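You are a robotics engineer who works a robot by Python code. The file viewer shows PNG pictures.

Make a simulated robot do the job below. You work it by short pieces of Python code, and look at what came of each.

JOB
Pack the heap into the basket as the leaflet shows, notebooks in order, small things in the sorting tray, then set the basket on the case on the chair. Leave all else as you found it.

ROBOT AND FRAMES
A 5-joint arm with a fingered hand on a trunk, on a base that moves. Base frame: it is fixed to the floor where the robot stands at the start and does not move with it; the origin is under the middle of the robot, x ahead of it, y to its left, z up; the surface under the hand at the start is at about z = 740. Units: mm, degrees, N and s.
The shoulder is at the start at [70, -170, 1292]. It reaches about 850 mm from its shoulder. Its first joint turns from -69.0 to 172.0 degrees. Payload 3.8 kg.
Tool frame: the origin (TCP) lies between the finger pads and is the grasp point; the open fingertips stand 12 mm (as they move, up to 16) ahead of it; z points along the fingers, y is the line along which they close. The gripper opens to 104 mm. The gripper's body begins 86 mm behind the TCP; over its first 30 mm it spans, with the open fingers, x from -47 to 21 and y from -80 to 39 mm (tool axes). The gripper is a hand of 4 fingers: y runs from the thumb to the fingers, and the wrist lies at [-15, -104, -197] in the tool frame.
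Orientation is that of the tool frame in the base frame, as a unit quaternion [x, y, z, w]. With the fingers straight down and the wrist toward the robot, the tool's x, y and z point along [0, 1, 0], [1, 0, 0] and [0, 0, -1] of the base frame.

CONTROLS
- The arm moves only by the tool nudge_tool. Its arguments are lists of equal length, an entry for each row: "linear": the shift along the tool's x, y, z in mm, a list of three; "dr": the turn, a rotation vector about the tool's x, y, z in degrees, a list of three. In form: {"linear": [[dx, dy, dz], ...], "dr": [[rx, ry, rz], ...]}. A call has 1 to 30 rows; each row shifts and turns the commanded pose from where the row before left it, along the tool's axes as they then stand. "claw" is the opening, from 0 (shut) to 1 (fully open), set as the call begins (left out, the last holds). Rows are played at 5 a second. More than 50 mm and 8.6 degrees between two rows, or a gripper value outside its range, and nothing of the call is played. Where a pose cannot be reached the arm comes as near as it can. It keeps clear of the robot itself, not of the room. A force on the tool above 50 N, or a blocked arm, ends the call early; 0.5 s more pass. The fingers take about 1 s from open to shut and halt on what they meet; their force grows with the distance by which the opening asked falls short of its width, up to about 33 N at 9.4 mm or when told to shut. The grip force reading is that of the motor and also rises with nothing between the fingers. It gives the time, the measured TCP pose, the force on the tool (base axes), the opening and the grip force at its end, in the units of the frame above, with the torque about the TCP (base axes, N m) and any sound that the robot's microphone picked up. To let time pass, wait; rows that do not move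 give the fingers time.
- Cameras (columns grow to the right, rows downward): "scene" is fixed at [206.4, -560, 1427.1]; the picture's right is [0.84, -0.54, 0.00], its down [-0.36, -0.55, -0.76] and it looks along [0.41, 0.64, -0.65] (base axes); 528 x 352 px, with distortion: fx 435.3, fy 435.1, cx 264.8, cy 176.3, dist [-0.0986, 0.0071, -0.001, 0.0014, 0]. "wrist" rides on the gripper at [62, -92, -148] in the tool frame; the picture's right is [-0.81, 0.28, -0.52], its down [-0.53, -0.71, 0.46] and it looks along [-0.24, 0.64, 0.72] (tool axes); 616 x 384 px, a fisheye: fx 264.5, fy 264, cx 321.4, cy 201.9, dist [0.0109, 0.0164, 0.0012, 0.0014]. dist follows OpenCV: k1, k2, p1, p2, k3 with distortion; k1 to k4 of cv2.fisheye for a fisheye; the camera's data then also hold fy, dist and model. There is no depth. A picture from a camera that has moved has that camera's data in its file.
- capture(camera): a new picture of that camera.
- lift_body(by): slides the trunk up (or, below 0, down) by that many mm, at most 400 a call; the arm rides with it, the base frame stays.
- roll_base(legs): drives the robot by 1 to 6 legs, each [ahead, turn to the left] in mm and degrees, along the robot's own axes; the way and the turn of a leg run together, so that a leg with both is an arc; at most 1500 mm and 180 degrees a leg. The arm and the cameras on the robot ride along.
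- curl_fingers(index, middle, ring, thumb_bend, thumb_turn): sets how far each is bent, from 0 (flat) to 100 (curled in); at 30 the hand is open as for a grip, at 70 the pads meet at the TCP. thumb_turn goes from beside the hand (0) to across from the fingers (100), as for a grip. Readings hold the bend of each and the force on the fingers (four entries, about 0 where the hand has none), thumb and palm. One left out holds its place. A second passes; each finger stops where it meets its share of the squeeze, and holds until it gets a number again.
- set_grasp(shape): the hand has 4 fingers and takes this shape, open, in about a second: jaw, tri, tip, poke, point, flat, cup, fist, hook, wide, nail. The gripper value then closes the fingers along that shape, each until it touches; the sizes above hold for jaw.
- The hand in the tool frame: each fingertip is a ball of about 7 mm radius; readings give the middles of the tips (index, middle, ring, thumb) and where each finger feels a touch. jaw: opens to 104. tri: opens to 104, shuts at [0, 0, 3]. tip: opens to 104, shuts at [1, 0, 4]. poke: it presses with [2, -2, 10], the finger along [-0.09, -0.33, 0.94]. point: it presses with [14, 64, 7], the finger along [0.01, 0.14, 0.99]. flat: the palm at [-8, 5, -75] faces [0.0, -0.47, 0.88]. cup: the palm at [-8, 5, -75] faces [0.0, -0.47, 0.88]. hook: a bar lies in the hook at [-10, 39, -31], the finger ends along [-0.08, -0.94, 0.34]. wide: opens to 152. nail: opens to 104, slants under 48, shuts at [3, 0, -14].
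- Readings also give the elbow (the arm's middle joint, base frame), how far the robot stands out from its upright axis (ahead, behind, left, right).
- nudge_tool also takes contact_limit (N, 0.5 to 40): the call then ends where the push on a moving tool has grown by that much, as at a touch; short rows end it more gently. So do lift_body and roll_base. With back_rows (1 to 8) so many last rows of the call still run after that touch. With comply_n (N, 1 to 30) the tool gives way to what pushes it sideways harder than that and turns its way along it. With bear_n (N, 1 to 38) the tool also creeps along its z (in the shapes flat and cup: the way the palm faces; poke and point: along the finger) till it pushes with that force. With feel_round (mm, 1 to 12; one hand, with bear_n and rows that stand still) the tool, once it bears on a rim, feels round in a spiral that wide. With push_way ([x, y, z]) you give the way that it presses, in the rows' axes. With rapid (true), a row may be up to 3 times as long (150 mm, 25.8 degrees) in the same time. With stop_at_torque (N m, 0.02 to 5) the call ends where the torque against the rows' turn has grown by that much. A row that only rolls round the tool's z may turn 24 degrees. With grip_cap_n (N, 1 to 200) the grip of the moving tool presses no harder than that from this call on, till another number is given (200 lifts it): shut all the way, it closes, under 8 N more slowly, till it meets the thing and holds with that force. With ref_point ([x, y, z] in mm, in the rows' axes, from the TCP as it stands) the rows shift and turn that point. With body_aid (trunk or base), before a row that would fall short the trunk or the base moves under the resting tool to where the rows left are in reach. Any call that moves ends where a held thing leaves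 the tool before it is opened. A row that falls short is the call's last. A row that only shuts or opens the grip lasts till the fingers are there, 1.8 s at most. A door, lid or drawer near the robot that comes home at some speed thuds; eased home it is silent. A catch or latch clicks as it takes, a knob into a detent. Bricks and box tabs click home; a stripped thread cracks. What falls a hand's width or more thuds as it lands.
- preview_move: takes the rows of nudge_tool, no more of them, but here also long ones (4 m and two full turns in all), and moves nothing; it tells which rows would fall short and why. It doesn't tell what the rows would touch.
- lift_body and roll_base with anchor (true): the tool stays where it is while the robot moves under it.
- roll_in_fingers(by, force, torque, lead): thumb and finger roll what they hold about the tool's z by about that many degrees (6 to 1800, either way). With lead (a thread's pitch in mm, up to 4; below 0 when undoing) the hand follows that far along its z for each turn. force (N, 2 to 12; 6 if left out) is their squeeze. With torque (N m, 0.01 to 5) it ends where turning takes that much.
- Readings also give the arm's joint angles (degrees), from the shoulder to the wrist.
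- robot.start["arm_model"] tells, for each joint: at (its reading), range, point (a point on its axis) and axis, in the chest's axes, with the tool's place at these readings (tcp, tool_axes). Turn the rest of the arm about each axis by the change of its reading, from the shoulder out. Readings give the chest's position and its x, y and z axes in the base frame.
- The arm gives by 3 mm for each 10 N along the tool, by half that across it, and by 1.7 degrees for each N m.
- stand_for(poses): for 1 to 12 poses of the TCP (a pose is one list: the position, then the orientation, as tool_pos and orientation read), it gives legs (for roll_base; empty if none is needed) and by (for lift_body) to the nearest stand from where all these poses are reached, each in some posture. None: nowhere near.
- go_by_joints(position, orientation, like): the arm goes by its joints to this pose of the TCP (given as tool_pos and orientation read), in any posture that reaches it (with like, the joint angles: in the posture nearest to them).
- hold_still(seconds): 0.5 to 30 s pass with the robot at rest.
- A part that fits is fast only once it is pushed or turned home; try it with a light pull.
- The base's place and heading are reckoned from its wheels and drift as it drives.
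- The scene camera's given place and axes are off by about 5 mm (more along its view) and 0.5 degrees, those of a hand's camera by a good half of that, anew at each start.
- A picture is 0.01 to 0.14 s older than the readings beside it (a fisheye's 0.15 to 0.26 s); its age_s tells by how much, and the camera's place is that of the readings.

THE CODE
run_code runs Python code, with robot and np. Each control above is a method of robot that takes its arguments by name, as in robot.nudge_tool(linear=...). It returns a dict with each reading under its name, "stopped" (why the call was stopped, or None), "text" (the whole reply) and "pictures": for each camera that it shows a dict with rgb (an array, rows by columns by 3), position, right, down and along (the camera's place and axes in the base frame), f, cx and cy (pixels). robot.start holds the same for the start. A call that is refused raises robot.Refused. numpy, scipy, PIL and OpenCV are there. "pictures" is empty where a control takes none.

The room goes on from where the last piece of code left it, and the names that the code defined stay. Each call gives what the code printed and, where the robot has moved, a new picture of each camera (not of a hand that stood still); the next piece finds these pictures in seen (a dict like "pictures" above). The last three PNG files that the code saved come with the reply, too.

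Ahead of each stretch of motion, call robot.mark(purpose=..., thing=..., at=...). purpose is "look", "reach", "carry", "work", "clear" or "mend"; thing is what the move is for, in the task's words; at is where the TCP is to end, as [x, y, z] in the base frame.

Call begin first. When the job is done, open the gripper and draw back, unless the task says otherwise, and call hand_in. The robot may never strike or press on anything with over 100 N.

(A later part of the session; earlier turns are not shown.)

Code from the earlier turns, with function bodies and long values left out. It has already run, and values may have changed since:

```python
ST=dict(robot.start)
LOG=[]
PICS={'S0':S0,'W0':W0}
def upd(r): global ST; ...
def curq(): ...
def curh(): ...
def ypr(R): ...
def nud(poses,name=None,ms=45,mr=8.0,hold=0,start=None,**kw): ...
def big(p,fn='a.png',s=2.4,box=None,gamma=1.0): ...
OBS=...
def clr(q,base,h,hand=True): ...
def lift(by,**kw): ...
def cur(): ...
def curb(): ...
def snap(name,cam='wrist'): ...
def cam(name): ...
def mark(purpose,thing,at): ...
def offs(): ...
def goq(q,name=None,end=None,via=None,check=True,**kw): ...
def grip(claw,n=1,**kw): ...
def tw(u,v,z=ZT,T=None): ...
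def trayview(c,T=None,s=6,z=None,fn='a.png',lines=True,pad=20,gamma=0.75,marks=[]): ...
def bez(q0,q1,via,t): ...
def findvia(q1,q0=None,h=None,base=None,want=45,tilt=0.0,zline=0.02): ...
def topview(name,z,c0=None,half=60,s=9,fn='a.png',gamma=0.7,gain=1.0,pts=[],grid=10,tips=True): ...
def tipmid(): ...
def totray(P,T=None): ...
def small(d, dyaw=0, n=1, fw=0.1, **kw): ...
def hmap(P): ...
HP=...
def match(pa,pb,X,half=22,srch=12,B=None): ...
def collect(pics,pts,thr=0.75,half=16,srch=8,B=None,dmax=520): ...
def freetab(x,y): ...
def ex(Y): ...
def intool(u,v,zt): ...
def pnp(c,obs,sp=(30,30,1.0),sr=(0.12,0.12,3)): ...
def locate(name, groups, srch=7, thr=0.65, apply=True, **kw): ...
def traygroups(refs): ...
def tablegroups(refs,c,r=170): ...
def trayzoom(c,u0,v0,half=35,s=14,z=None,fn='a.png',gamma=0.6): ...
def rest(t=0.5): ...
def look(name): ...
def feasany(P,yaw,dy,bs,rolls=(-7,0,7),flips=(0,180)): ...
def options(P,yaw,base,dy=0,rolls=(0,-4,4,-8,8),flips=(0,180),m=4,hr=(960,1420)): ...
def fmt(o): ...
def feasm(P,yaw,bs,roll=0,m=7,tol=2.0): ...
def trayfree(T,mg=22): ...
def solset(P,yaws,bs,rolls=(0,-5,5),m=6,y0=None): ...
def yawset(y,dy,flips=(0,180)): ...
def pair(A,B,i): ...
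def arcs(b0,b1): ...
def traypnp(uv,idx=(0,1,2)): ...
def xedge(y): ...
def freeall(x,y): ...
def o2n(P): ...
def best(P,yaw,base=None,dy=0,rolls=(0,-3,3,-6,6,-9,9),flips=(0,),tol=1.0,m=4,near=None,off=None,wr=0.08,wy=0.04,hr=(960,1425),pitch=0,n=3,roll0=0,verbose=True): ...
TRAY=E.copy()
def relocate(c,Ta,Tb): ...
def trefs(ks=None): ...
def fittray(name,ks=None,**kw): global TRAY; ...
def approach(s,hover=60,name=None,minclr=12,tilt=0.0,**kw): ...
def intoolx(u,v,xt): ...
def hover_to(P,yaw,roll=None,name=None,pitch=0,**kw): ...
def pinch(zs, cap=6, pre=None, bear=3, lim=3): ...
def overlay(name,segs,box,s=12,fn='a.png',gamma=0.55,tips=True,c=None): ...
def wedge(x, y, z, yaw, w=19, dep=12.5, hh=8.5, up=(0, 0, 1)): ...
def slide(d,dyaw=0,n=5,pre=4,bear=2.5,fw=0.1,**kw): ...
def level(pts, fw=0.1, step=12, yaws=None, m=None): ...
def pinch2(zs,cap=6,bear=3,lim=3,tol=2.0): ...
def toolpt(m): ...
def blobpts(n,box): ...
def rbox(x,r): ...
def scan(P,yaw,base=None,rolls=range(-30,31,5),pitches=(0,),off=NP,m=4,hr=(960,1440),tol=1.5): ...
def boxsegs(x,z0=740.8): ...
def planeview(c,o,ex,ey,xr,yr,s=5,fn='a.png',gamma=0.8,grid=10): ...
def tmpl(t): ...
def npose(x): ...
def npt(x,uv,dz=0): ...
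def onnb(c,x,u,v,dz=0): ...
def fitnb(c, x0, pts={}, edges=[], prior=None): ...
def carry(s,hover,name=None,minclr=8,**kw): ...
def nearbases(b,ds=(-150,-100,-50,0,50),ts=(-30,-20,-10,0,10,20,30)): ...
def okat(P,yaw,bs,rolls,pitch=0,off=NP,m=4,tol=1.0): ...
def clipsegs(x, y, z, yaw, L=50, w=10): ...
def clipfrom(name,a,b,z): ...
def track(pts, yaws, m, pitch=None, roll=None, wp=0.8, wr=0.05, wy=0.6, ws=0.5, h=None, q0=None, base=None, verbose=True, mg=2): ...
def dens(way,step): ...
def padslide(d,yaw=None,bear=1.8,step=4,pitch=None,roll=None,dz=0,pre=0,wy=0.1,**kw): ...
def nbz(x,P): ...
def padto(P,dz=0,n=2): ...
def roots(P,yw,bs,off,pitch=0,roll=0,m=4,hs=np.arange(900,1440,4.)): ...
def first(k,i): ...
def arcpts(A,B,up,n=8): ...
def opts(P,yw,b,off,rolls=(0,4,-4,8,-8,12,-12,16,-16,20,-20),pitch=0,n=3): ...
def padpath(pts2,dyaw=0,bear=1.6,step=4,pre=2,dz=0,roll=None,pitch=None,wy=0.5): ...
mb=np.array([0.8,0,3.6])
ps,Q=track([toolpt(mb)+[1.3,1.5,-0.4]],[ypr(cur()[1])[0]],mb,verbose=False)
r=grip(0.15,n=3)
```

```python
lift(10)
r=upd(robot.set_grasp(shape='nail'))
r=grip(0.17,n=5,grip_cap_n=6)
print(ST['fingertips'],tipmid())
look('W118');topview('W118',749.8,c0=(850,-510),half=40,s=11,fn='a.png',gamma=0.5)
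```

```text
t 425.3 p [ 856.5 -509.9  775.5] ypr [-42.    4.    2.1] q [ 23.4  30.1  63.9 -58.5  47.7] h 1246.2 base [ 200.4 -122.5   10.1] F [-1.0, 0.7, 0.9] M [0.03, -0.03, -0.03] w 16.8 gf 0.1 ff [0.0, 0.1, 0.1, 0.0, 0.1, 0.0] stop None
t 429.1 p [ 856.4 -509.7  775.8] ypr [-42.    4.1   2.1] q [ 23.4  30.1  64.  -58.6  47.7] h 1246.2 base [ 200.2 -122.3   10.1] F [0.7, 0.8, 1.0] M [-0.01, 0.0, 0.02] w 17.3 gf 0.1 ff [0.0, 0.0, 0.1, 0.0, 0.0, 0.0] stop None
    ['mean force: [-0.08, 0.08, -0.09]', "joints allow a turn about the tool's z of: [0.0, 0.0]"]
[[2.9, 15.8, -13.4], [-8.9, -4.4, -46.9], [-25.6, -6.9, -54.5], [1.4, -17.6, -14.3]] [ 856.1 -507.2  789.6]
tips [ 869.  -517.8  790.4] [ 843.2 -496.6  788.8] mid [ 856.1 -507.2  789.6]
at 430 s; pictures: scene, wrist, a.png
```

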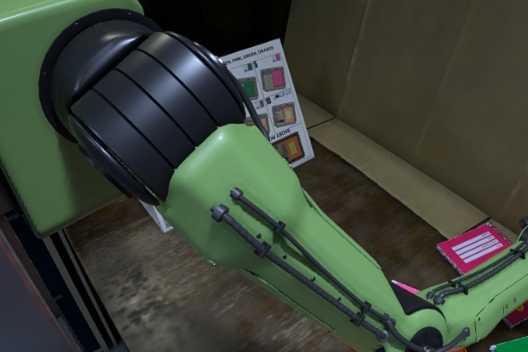

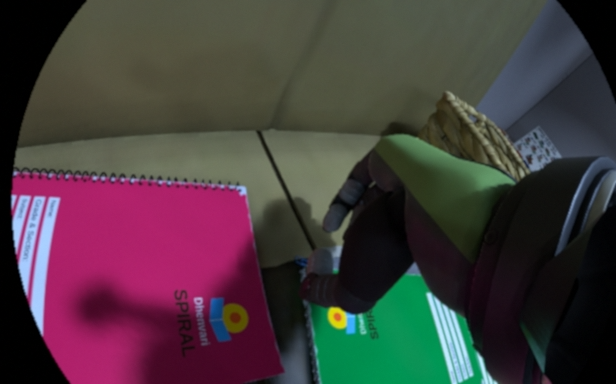

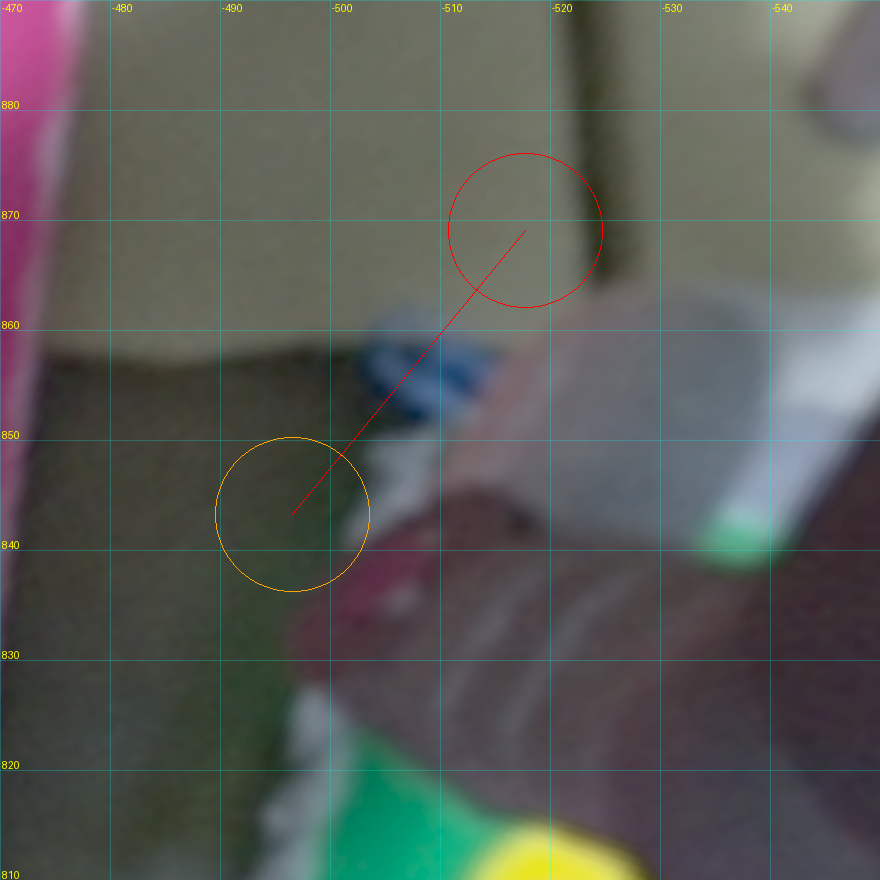

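```python
mark('reach','small blue paper clip',[855,-511,737])
small([-1.0,-1.2,-3],n=1)
lift(-22)
r=lift(747.5-tipmid()[2],contact_limit=2)
print(r.get('touch'),ST['fingertips'],tipmid())
look('W119');topview('W119',750,c0=(850,-508),half=35,s=13,fn='a.png',gamma=0.5);print(ST['finger forces'],LOG[-1].get('touch'))
```

```text
small: lean [-0.  0.  0.] err 0.0
t 430.3 p [ 853.7 -510.2  772.3] ypr [-42.    4.    2.1] q [ 23.1  30.1  63.7 -58.1  47.8] h 1246.2 base [ 200.2 -122.3   10.1] F [-0.5, -0.2, 0.0] M [-0.01, -0.02, -0.02] w 17.3 gf 0.0 ff [0.0, 0.1, 0.0, 0.1, 0.0, 0.1] stop None
    ["joints allow a turn about the tool's z of: [0.0, 0.0]"]
t 431.2 p [ 854.4 -510.   750.1] ypr [-41.8   4.    2.1] q [ 23.1  30.1  63.7 -58.   47.8] h 1225.8 base [ 200.2 -122.9   10.1] F [-0.5, 0.0, 0.4] M [0.03, -0.01, 0.04] w 17.3 gf 0.1 ff [0.1, 0.0, 0.0, 0.0, 0.1, 0.0] stop None
t 432.8 p [ 855.1 -509.7  737.8] ypr [-41.8   4.    2.1] q [ 23.2  30.1  63.2 -57.7  47.8] h 1211.5 base [ 200.4 -123.    10.1] F [0.4, 0.4, 1.7] M [0.03, -0.02, 0.0] w 17.6 gf 0.0 ff [1.2, 0.1, 0.0, 0.0, 0.0, 0.0] stop None
    ['touch: [[8.1, 11.0, -7.5], -, -, -]']
[[8.1, 11.0, -7.5], None, None, None] [[2.9, 15.8, -13.4], [-8.9, -4.4, -46.9], [-25.6, -6.9, -54.5], [1.4, -17.6, -14.3]] [ 854.8 -507.2  751.6]
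tips [ 867.6 -517.4  752.5] [ 841.7 -496.3  751. ] mid [ 854.7 -506.8  751.7]
[2.4, 0.0, 0.0, 0.1, 0.0, 0.0] [[6.9, 12.0, -7.3], None, None, None]
at 433 s; pictures: scene, wrist, a.png
```

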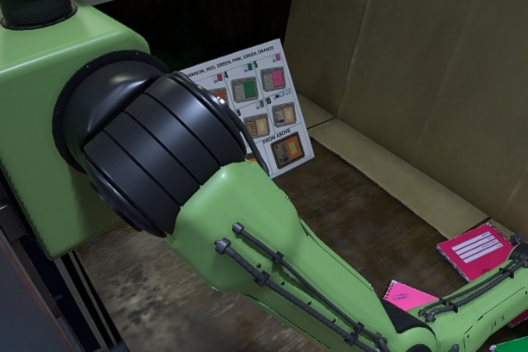

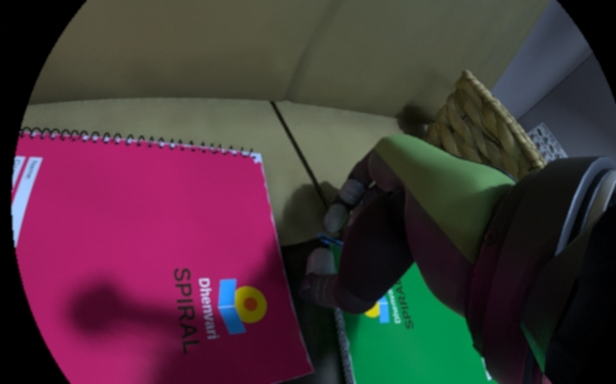

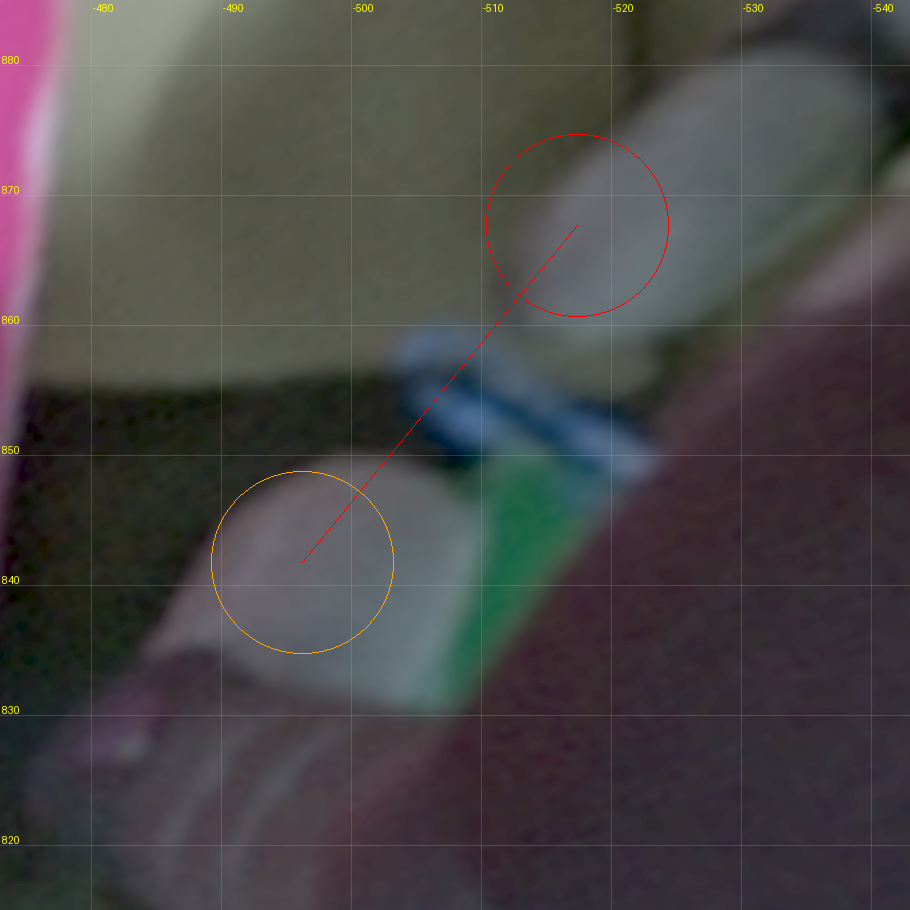

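```python
r=grip(0,n=4,grip_cap_n=5);print(r.get('touch'),ST['fingertips'],tipmid())
snap('W120');big(PICS['W120'],'a.png',s=8,box=(280,190,390,310),gamma=0.5)
if min(ST['finger forces'][0],ST['finger forces'][4])>1.5:
    mark('carry','small blue paper clip',tw(18,28,745))
    r=lift(25);print(r.get('touch'),ST['fingertips'])
    look('W121');big(PICS['W121'],'b.png',s=8,box=(280,190,390,310),gamma=0.5)
```

```text
t 435.2 p [ 855.  -510.2  735.9] ypr [-41.8   4.1   2.2] q [ 23.1  30.   63.3 -57.6  47.9] h 1211.5 base [ 200.5 -123.1   10.1] F [0.0, -0.5, 2.6] M [0.02, 0.0, 0.01] w 1.5 gf 5.2 ff [5.1, 0.0, 0.1, 0.0, 2.4, 0.0] stop None
    ['mean force: [0.62, -0.8, 2.9]', 'touch: [[4.7, 2.6, -11.0], -, -, [3.8, -3.2, -14.4]]', "joints allow a turn about the tool's z of: [0.0, 0.0]"]
[[4.7, 2.6, -11.0], None, None, [3.8, -3.2, -14.4]] [[5.4, 5.0, -15.1], [-8.3, -3.7, -55.7], [-24.8, -6.0, -61.3], [2.8, -7.6, -15.9]] [ 855.6 -506.   751.4]
t 436.2 p [ 855.9 -509.3  759.2] ypr [-41.8   4.1   2.2] q [ 23.1  30.1  63.6 -57.9  47.9] h 1233.0 base [ 200.8 -123.4   10.1] F [1.2, -0.5, 0.2] M [-0.02, -0.04, 0.01] w 0.0 gf 5.0 ff [2.7, 0.0, 0.0, 0.1, 2.6, 0.0] stop None
    ['touch: [[3.1, -1.1, -15.1], -, -, [4.0, -1.8, -15.1]]']
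[[3.1, -1.1, -15.1], None, None, [4.0, -1.8, -15.1]] [[3.2, 4.0, -14.5], [-9.0, -3.4, -56.9], [-25.7, -3.9, -63.8], [2.8, -7.6, -15.9]]
at 437 s; pictures: scene, wrist, a.png, b.png
```

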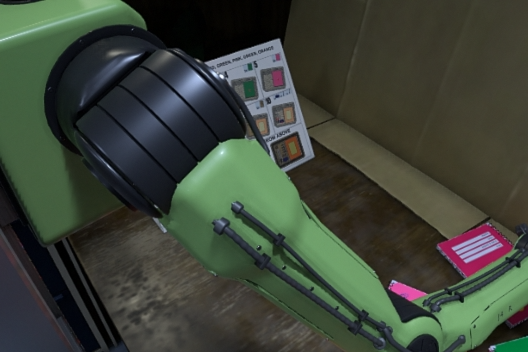

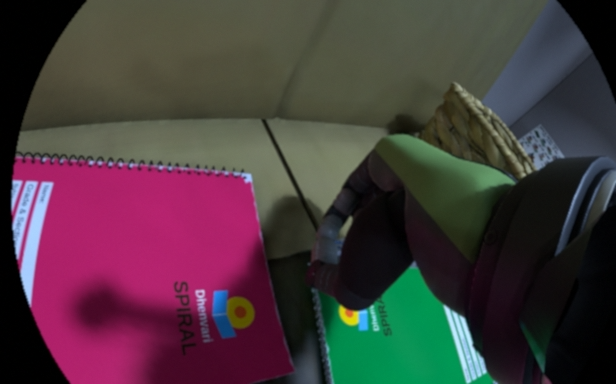

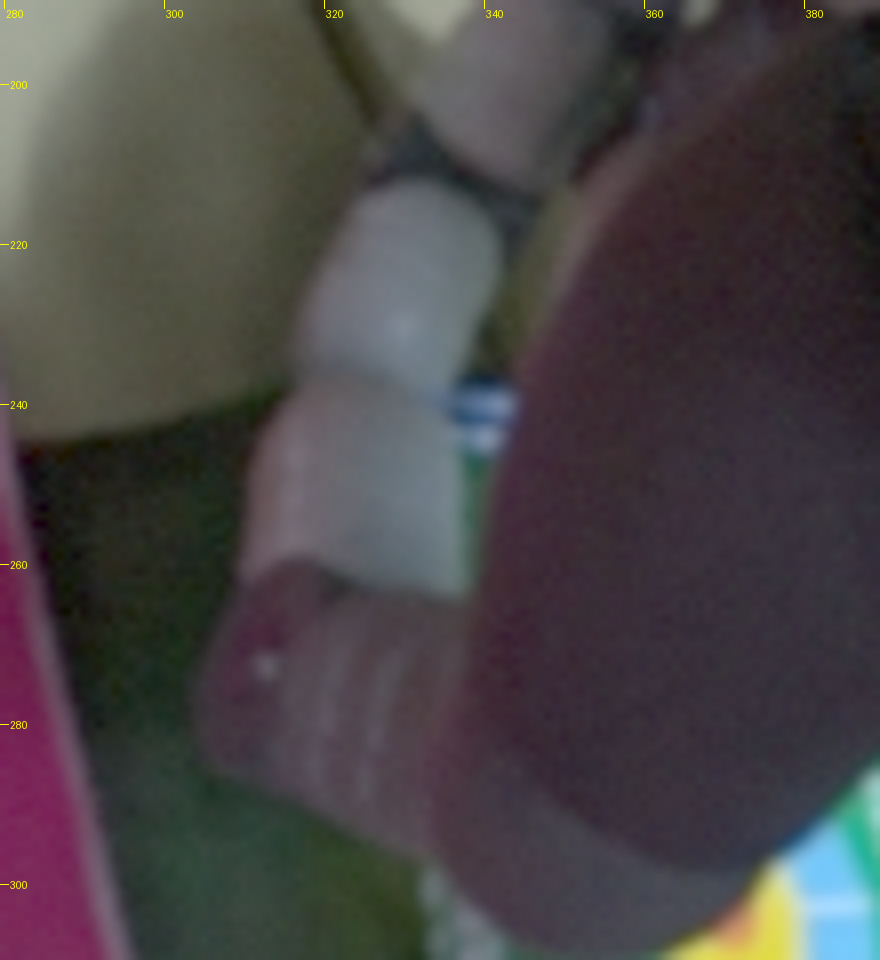

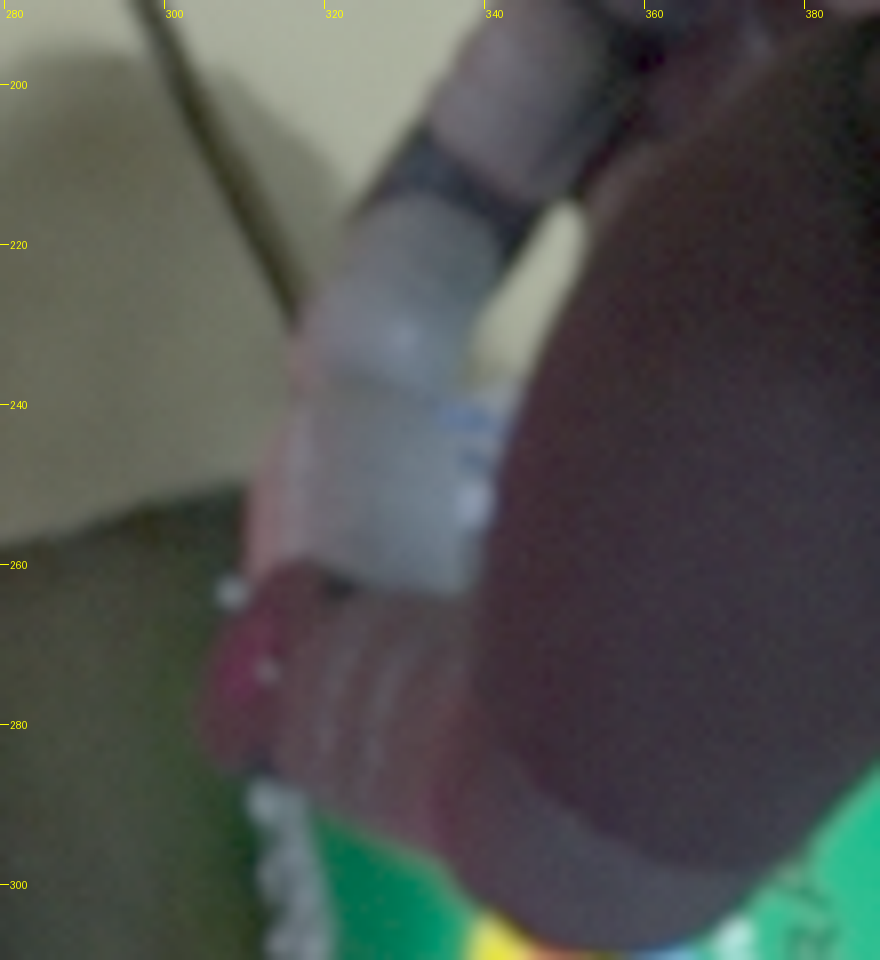

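```python
mcn=np.array([-6.5,-1.5,-14.5])
for yw in (-70,-60,-50,-40,-30):
    for pi in (0,5):
        print(yw,pi,[(ro,a[0],a[1],np.round(a[2]).astype(int).tolist()) for ro in (0,5,-5,10,-10,-15) for a in roots(tw(18,26,760),yw,[curb()],mcn,roll=ro,pitch=pi,hs=np.arange(1100,1450,4.))[0]][:4])
```

```text
-70 0 [(-5, 1356, 20, [-46, 49, 77, -40, 112]), (-10, 1380, 27, [-38, 44, 70, -43, 101]), (-15, 1388, 32, [-34, 42, 67, -47, 95])]
-70 5 [(-10, 1300, 10, [-56, 58, 91, -55, 121]), (-15, 1320, 18, [-47, 52, 86, -58, 109])]
-60 0 [(-15, 1336, 17, [-48, 52, 82, -47, 101])]
-60 5 []
-50 0 []
-50 5 []
-40 0 [(5, 1432, 29, [-26, 38, 31, 17, 75]), (10, 1416, 31, [-29, 39, 34, 21, 81])]
-40 5 []
-30 0 [(0, 1424, 34, [-29, 39, 36, 16, 67]), (5, 1400, 30, [-35, 42, 43, 18, 75]), (10, 1384, 28, [-38, 44, 43, 23, 80])]
-30 5 [(10, 1404, 25, [-28, 39, 28, 33, 72])]
at 437 s; pictures: none, as the robot has not moved
```

```python
s=best(tw(18,25,760),-67,off=mcn,rolls=(0,-2,-4),roll0=-6,pitch=0,tol=0.6,hr=(1300,1440))[0]
carry(s,24,name='W122',minclr=8)
c=fittray('W122');print(totray(toolpt(mcn)),totray(tipmid()),ST['finger forces'])
trayview(c,marks=[totray(toolpt(mcn))[:2],totray(tipmid())[:2]],fn='a.png',pad=40,s=5)
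big(PICS['W122'],'b.png',s=5,box=(220,150,420,350),gamma=0.6)
```

```text
1.3 yaw -67(+0) roll -6 h 1336 m 15 q [-51, 53, 82, -41, 114] err 0.0
via [-1.5  6.5  8.3 -3.9  0.1] clear [125, 116, 108, 100, 93, 85, 77, 68, 59, 49, 39, 30, 18, -18, 10] tilt 9.5
t 438.8 p [ 855.1 -510.3  885.3] ypr [-41.8   3.9   2.2] q [ 23.   30.1  63.7 -57.9  47.9] h 1360.4 base [ 201.  -122.8   10.1] F [0.1, 0.3, -0.2] M [-0.01, 0.03, 0.02] w 0.0 gf 4.9 ff [3.1, 0.1, 0.1, 0.0, 3.0, 0.1] stop None
    ['touch: [[3.4, -0.8, -14.1], -, -, [3.8, -1.8, -15.0]]']
t 442.3 p [ 398.9 -696.7  775. ] ypr [-66.8   0.6  -5.8] q [-51.2  53.7  82.4 -41.7 115.1] h 1360.9 base [ 200.5 -121.4   10.1] F [5.1, 1.4, 14.3] M [-0.41, 0.11, 0.14] w 0.0 gf 5.1 ff [6.0, 14.4, 0.0, 0.0, 3.5, 0.0] stop None
    ['touch: [[3.5, -1.3, -13.6], [-9.7, 24.5, -23.2], -, [4.2, -3.2, -15.4]]', "joints allow a turn about the tool's z of: [0.0, 0.0]"]
too few 1
[ 20.5  30.7 790.4] [ 21.   41.7 789.7] [6.7, 14.6, 0.0, 0.0, 3.8, 0.0]
at 443 s; pictures: scene, wrist, a.png, b.png
```

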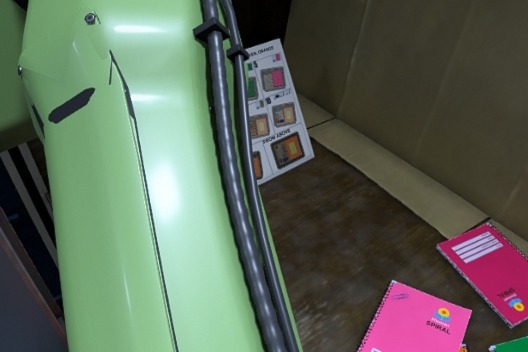

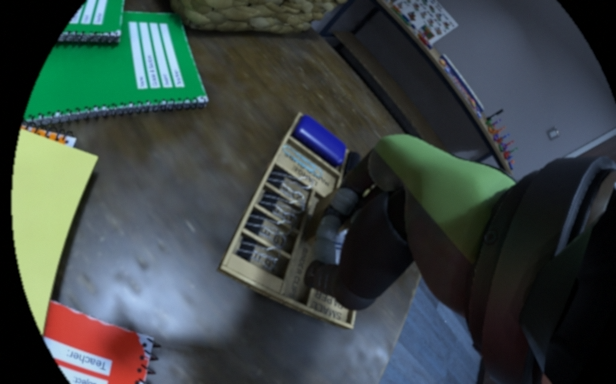

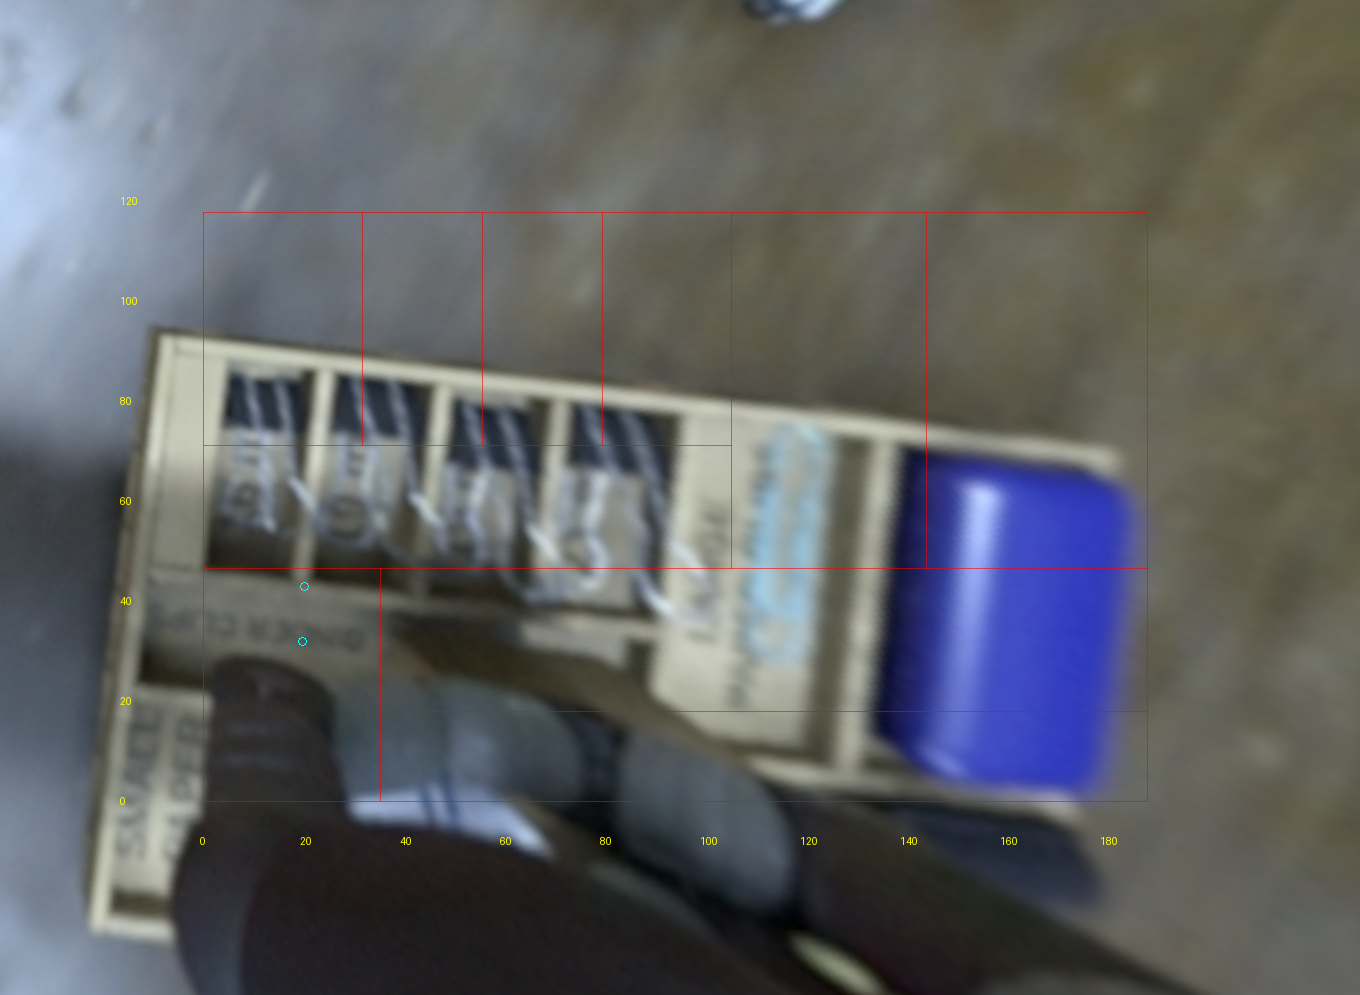

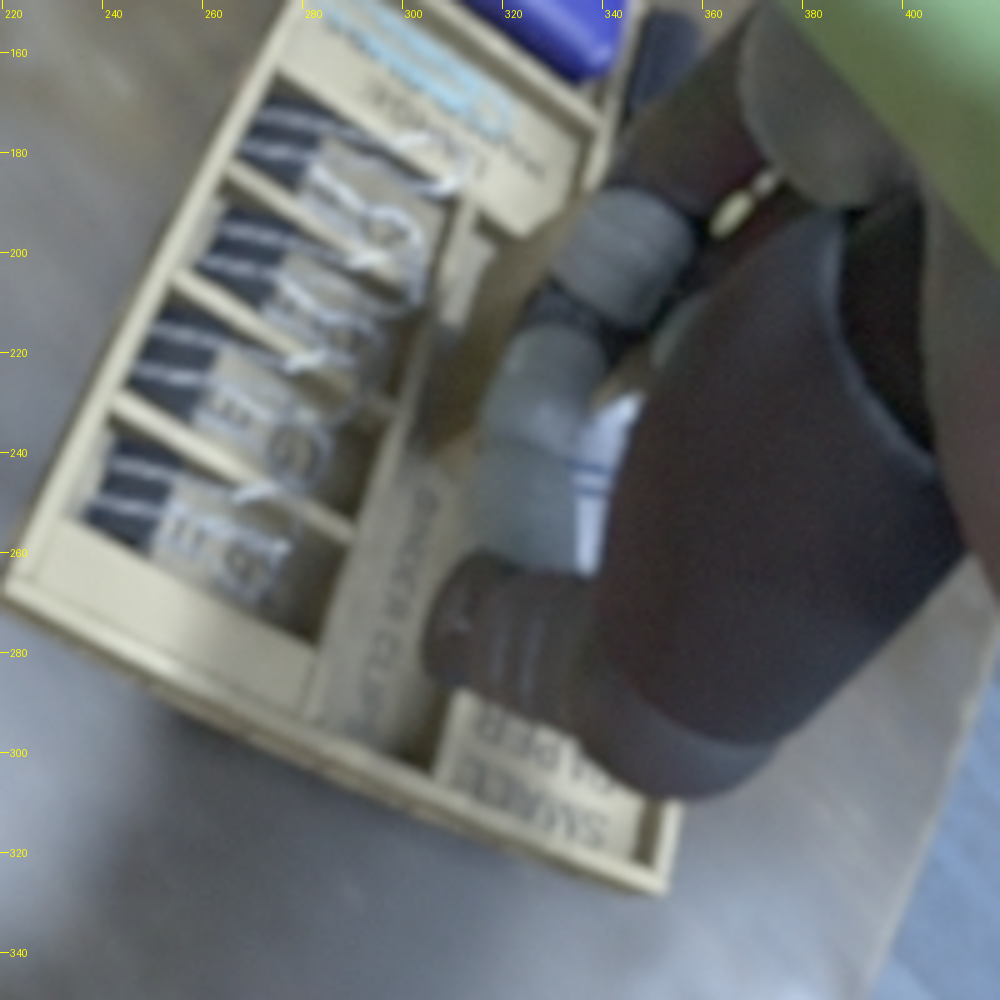

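```python
mark('mend','sorting tray',cur()[0]+[0,0,30])
r=lift(30);print(r.get('touch'))
look('W123');c=cam('W123')
trayview(c,marks=[totray(toolpt(mcn))[:2],totray(tipmid())[:2]],fn='a.png',pad=45,s=5)
big(PICS['W123'],'b.png',s=5,box=(200,130,420,350),gamma=0.6)
```

```text
t 443.9 p [ 393.9 -696.   797.8] ypr [-67.1  -0.1  -5.7] q [-50.7  52.7  81.6 -41.  114.4] h 1391.1 base [ 200.1 -123.7   10.1] F [0.3, 0.6, -0.5] M [0.03, -0.03, 0.04] w 0.0 gf 5.5 ff [4.1, 0.0, 0.0, 0.1, 4.1, 0.0] stop None
    ['touch: [[4.0, -1.2, -15.2], -, -, [3.7, -3.7, -15.2]]']
[[4.0, -1.2, -15.2], None, None, [3.7, -3.7, -15.2]]
at 444 s; pictures: scene, wrist, a.png, b.png
```

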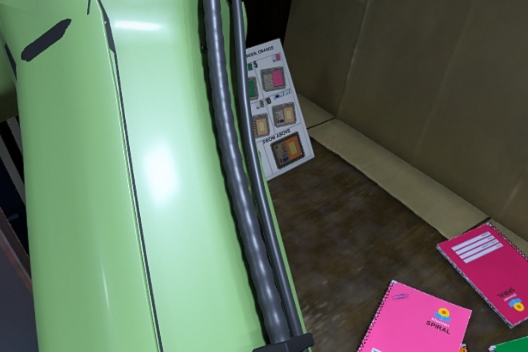

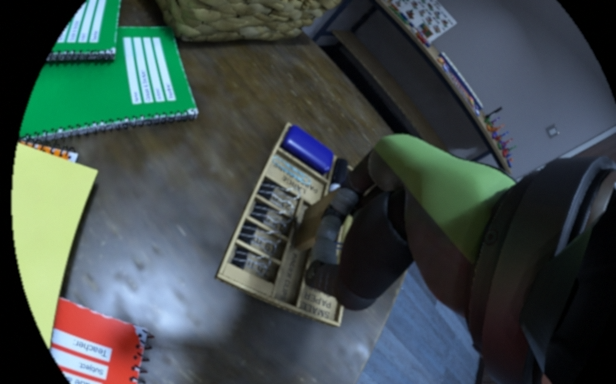

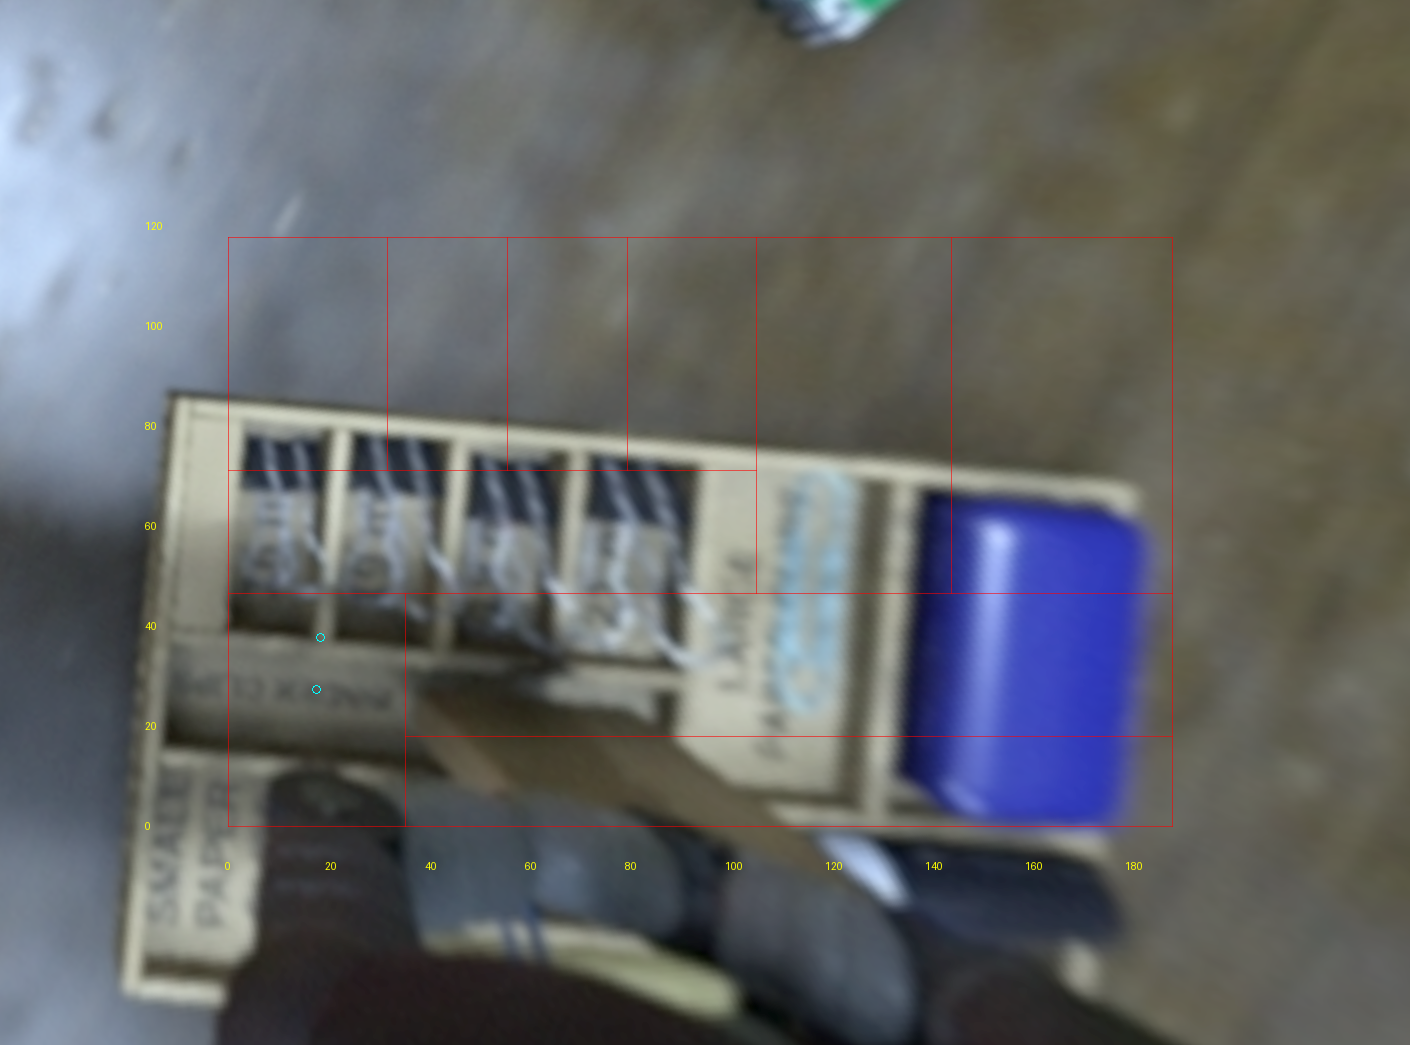

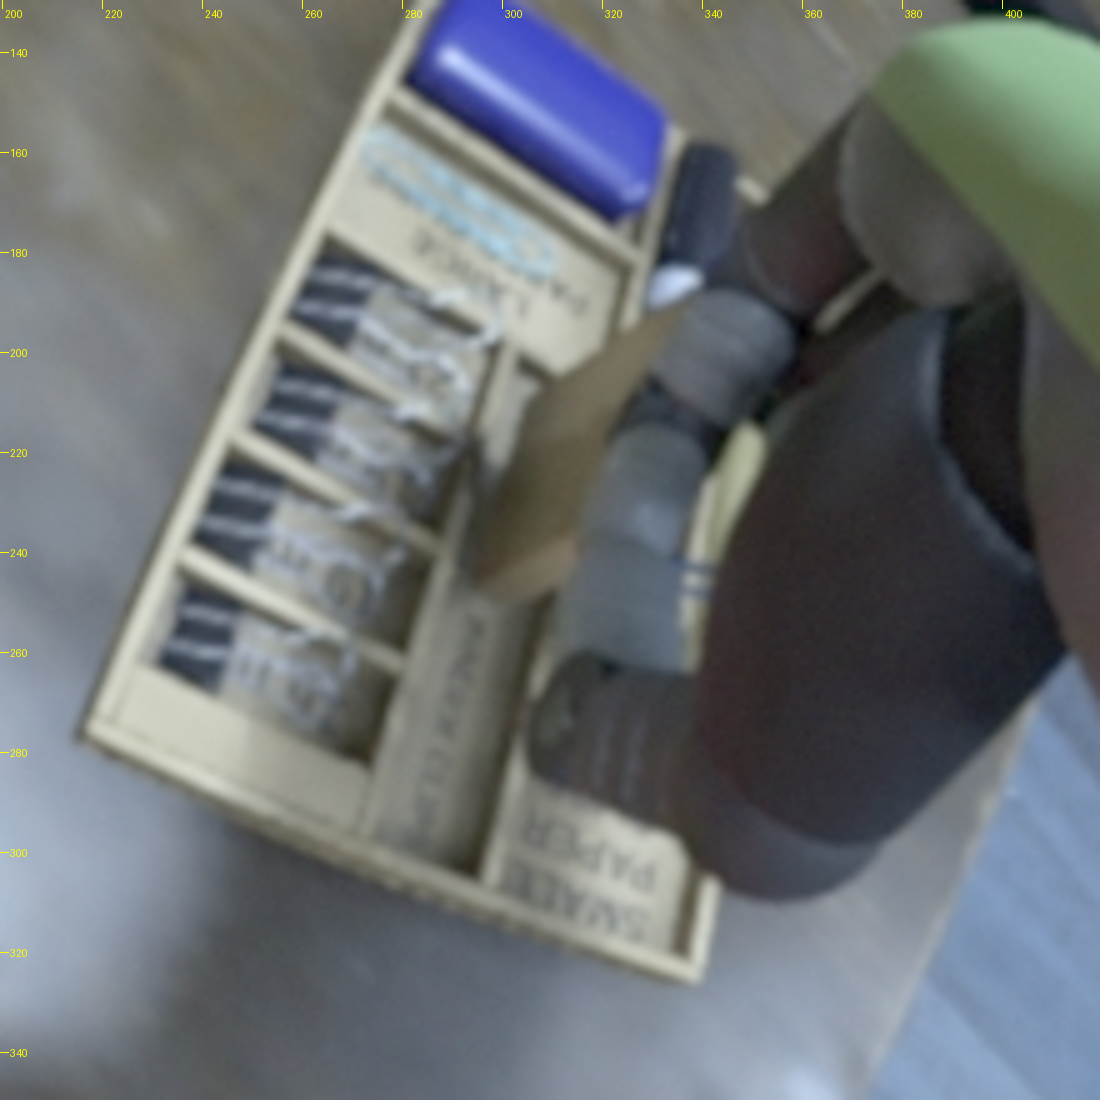

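```python
o=tw(-21,-33);TRAY=np.array([o[0],o[1],TRAY[2]-5.3]);c=fittray('W123')
trayview(cam('W123'),fn='c.png',pad=25,s=5)
def setobs():
    T=np.array([tw(u,v) for u in (56,101) for v in (50,62)]);OBS['tab']=(T[:,0].min()-6,T[:,0].max()+6,T[:,1].min()-6,T[:,1].max()+6,802)
    T=np.array([tw(u,v) for u in (0,192) for v in (0,119)]);OBS['trayb']=(T[:,0].min(),T[:,0].max(),T[:,1].min(),T[:,1].max(),772)
setobs()
def carry(s,hover,name=None,minclr=8,down=True,**kw):
    hh=s['h']+hover;hm_=max(hh,curh())
    for k in range(14):
        via,c=findvia(s['q'],h=hm_);q0=curq();cs=[clr(bez(q0,s['q'],via,t),curb(),hm_) for t in np.linspace(0,1,41)]
        if min(cs)>minclr: break
        hm_+=max(6,minclr-min(cs)+2)
    assert hm_<1486 and min(cs)>minclr,'too low'
    if hm_>curh()+1: lift(hm_-curh())
    r=goq(s['q'],via=via,end=(s['p']+[0,0,curh()-s['h']],s['R']),**kw)
    if down and curh()-hh>8: lift(hh-curh(),contact_limit=4) if curh()-hh<45 else lift(hh-curh())
    if name: look(name)
    return r
for yw in (-75,-68,-60,-50):
    print(yw,[(ro,a[0],a[1],np.round(a[2]).astype(int).tolist()) for ro in (0,-3,-6,-10,-15,5) for a in roots(tw(18,25,760),yw,[curb()],mcn,roll=ro,pitch=0,hs=np.arange(1100,1450,4.))[0]][:4])
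```

```text
located: n 28 inliers 14 med 0.96 fix [1.02, 1.14, -0.25, 0.01, 0.01, -0.73]
tray [ 318.  -701.3  -60.3] dz 0.3
-75 [(-6, 1360, 17, [-48, 48, 76, -41, 116]), (-10, 1388, 25, [-40, 43, 67, -41, 106]), (-15, 1400, 31, [-35, 41, 63, -45, 99])]
-68 [(-10, 1328, 9, [-56, 54, 84, -44, 117]), (-15, 1360, 20, [-46, 47, 76, -46, 103])]
-60 []
-50 []
at 444 s; pictures: c.png
```

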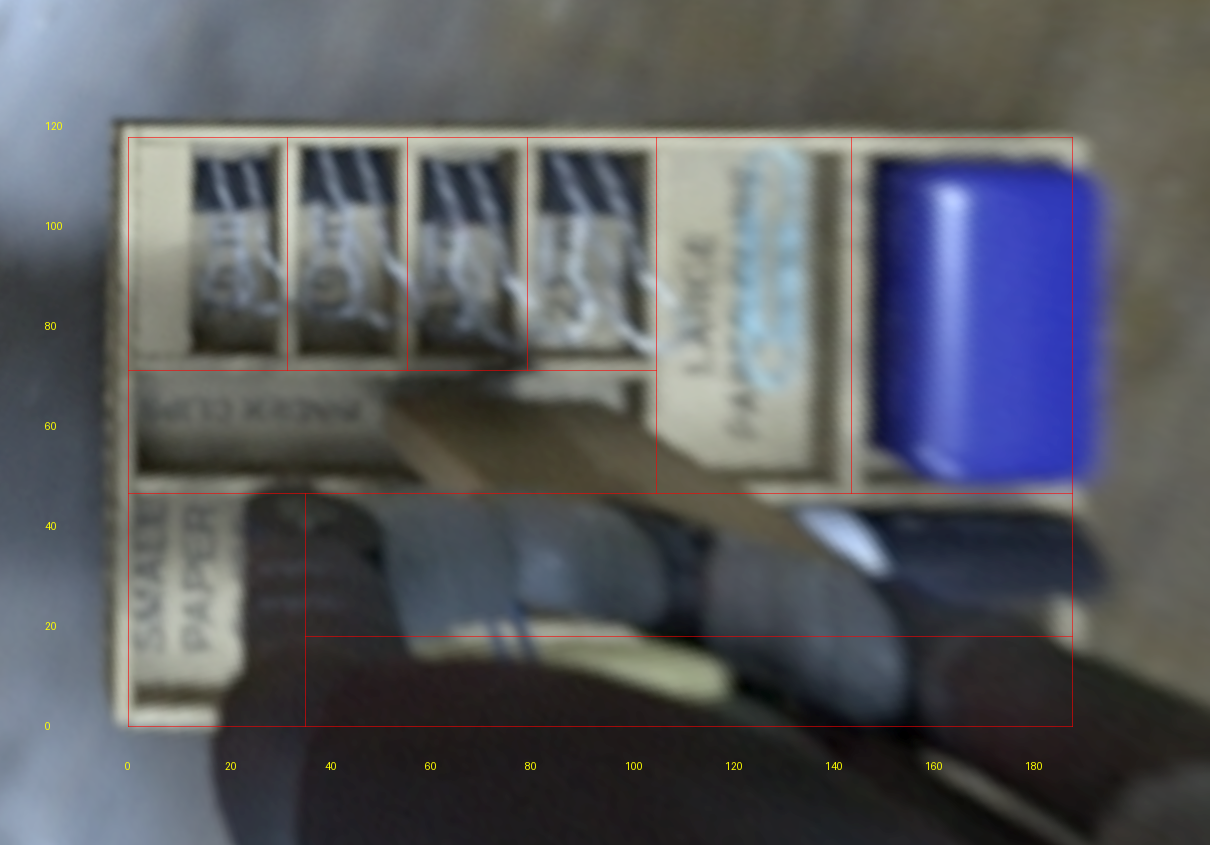

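```python
s=best(tw(17.5,25,760),-73,off=mcn,rolls=(0,-1,1),roll0=-7,pitch=0,tol=0.6,hr=(1300,1440))[0]
mark('carry','small blue paper clip',s['p'])
HP0=HP.copy();HP[:4,2]=-13
carry(s,22,name='W124',minclr=4)
HP[:]=HP0
c=fittray('W124');print(totray(toolpt(mcn)),totray(tipmid()),ST['finger forces'])
trayview(c,marks=[totray(toolpt(mcn))[:2],totray(tipmid())[:2]],fn='a.png',pad=25,s=5)
```

```text
0.2 yaw -73(+0) roll -7 h 1352 m 15 q [-50, 49, 78, -41, 116] err 0.0
via [-0.   0.   0.1 -0.  -0. ] clear [9, 8, 7, 5, 4, 3, 2, 1, 0, -2, -3, -4, -5, 24, 23] tilt 6.9
via [-0.   0.   0.1 -0.  -0. ] clear [20, 19, 17, 16, 15, 14, 13, 12, 10, 9, 8, 7, 6, 35, 34] tilt 6.9
t 445.0 p [ 395.2 -698.3  809.6] ypr [-67.1  -0.   -5.7] q [-50.5  52.5  81.2 -40.8 114.2] h 1402.6 base [ 201.1 -123.4   10.1] F [-0.1, -0.3, -0.2] M [0.0, 0.03, 0.04] w 0.0 gf 4.3 ff [4.3, 0.1, 0.1, 0.1, 4.2, 0.0] stop None
    ['touch: [[3.9, -2.6, -15.2], -, -, [4.1, -3.4, -14.6]]']
t 445.8 p [ 352.8 -702.2  793.9] ypr [-73.1  -0.2  -6.8] q [-50.9  49.4  78.3 -41.2 116.4] h 1402.2 base [ 200.2 -122.6   10.1] F [-0.5, 1.0, 0.1] M [0.01, 0.02, 0.0] w 0.0 gf 5.5 ff [4.2, 0.1, 0.0, 0.0, 4.1, 0.0] stop None
    ['touch: [[3.9, -2.0, -14.7], -, -, [3.9, -2.8, -14.8]]', "joints allow a turn about the tool's z of: [0.0, 0.0]"]
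t 448.0 p [ 351.9 -702.8  767.7] ypr [-73.   -0.4  -7. ] q [-50.4  49.   77.7 -41.1 115.9] h 1375.4 base [ 200.1 -123.9   10.1] F [-0.2, 0.1, 0.1] M [-0.01, 0.0, -0.01] w 0.0 gf 5.0 ff [4.3, 0.1, 0.0, 0.1, 4.2, 0.0] stop None
    ['touch: [[3.4, -1.8, -14.9], -, -, [3.8, -2.9, -14.7]]']
located: n 26 inliers 11 med 1.07 fix [0.32, -1.13, -0.85, 0.06, 0.01, 0.18]
tray [ 317.3 -700.1  -60.5] dz 1.0
[ 16.9  24.3 782.8] [ 17.9  34.8 782.1] [4.2, 0.0, 0.1, 0.0, 4.2, 0.0]
at 449 s; pictures: scene, wrist, a.png
```

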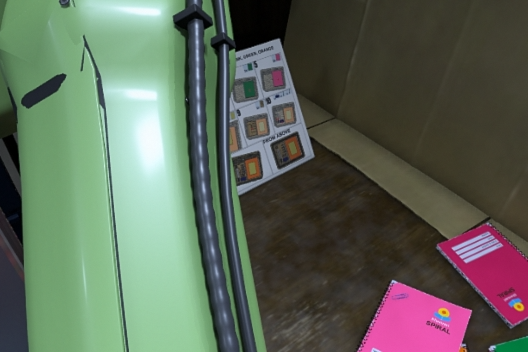

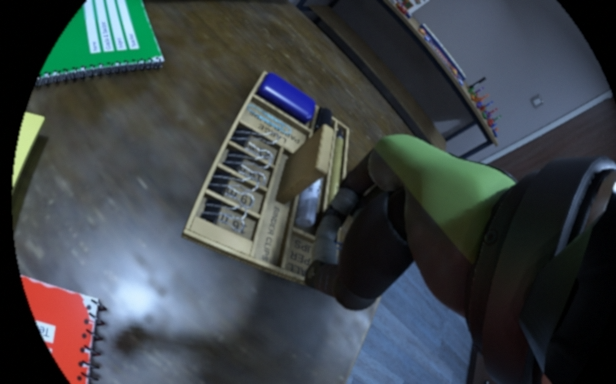

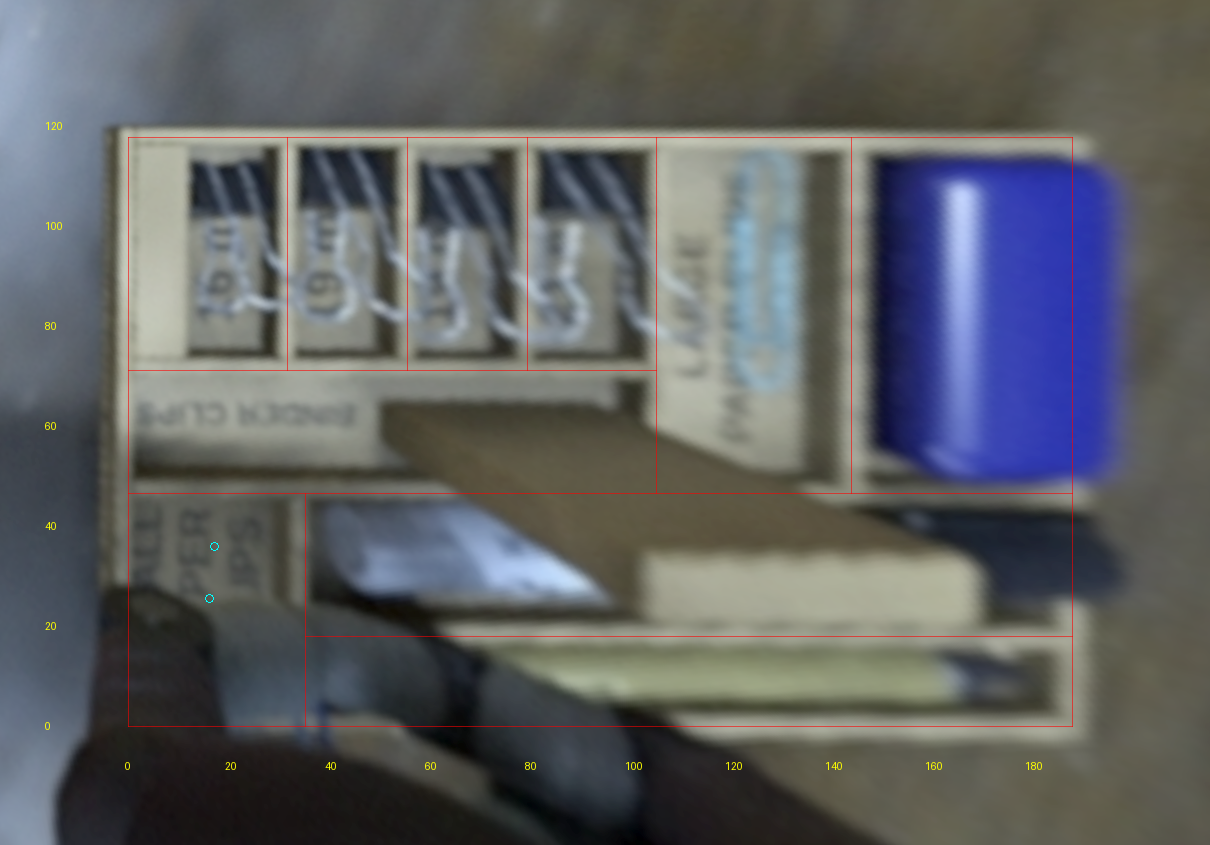

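```python
r=lift(759.5-tipmid()[2],contact_limit=1.5);print(r.get('touch'),totray(toolpt(mcn)),totray(tipmid()))
if tipmid()[2]<765:
    mark('clear','small blue paper clip',cur()[0]+[0,0,70])
    grip(0.12,n=3)
    lift(70);look('W125')
    trayview(cam('W125'),fn='a.png',z=743,pad=25,s=5)
```

```text
t 450.6 p [ 351.8 -704.1  747.3] ypr [-73.   -0.2  -7. ] q [-51.1  49.5  78.3 -41.2 116.5] h 1351.3 base [ 201.  -124.1   10.1] F [0.6, 0.1, -0.4] M [-0.04, 0.05, 0.01] w 0.0 gf 4.8 ff [3.9, 0.0, 0.1, 0.0, 3.8, 0.0] stop the force on the tool changed by as much as was asked; the commanded pose is now the measured one
    ['touch: [[4.3, -1.1, -14.2], -, -, [4.2, -1.9, -13.3]]', 'stopped: the force on the tool changed by as much as was asked; the commanded pose is now the measured one']
[[4.3, -1.1, -14.2], None, None, [4.2, -1.9, -13.3]] [ 18.1  23.8 762.5] [ 19.9  33.7 761. ]
t 452.2 p [ 351.6 -704.   747.2] ypr [-73.   -0.2  -7. ] q [-51.1  49.5  78.3 -41.2 116.5] h 1351.3 base [ 200.9 -124.1   10.1] F [-1.3, -0.1, 0.0] M [-0.02, -0.01, 0.01] w 12.8 gf 0.0 ff [0.1, 0.1, 0.1, 0.1, 0.1, 0.0] stop None
    ['mean force: [-0.24, -0.03, 0.16]', "joints allow a turn about the tool's z of: [0.0, 0.0]"]
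t 453.6 p [ 351.7 -703.1  816. ] ypr [-73.   -0.2  -7. ] q [-51.   49.4  78.2 -41.2 116.4] h 1422.2 base [ 201.1 -123.1   10.1] F [0.2, 0.1, -1.0] M [-0.02, 0.0, 0.0] w 12.7 gf 0.0 ff [0.0, 0.0, 0.0, 0.1, 0.0, 0.0] stop None
at 454 s; pictures: scene, wrist, a.png
```

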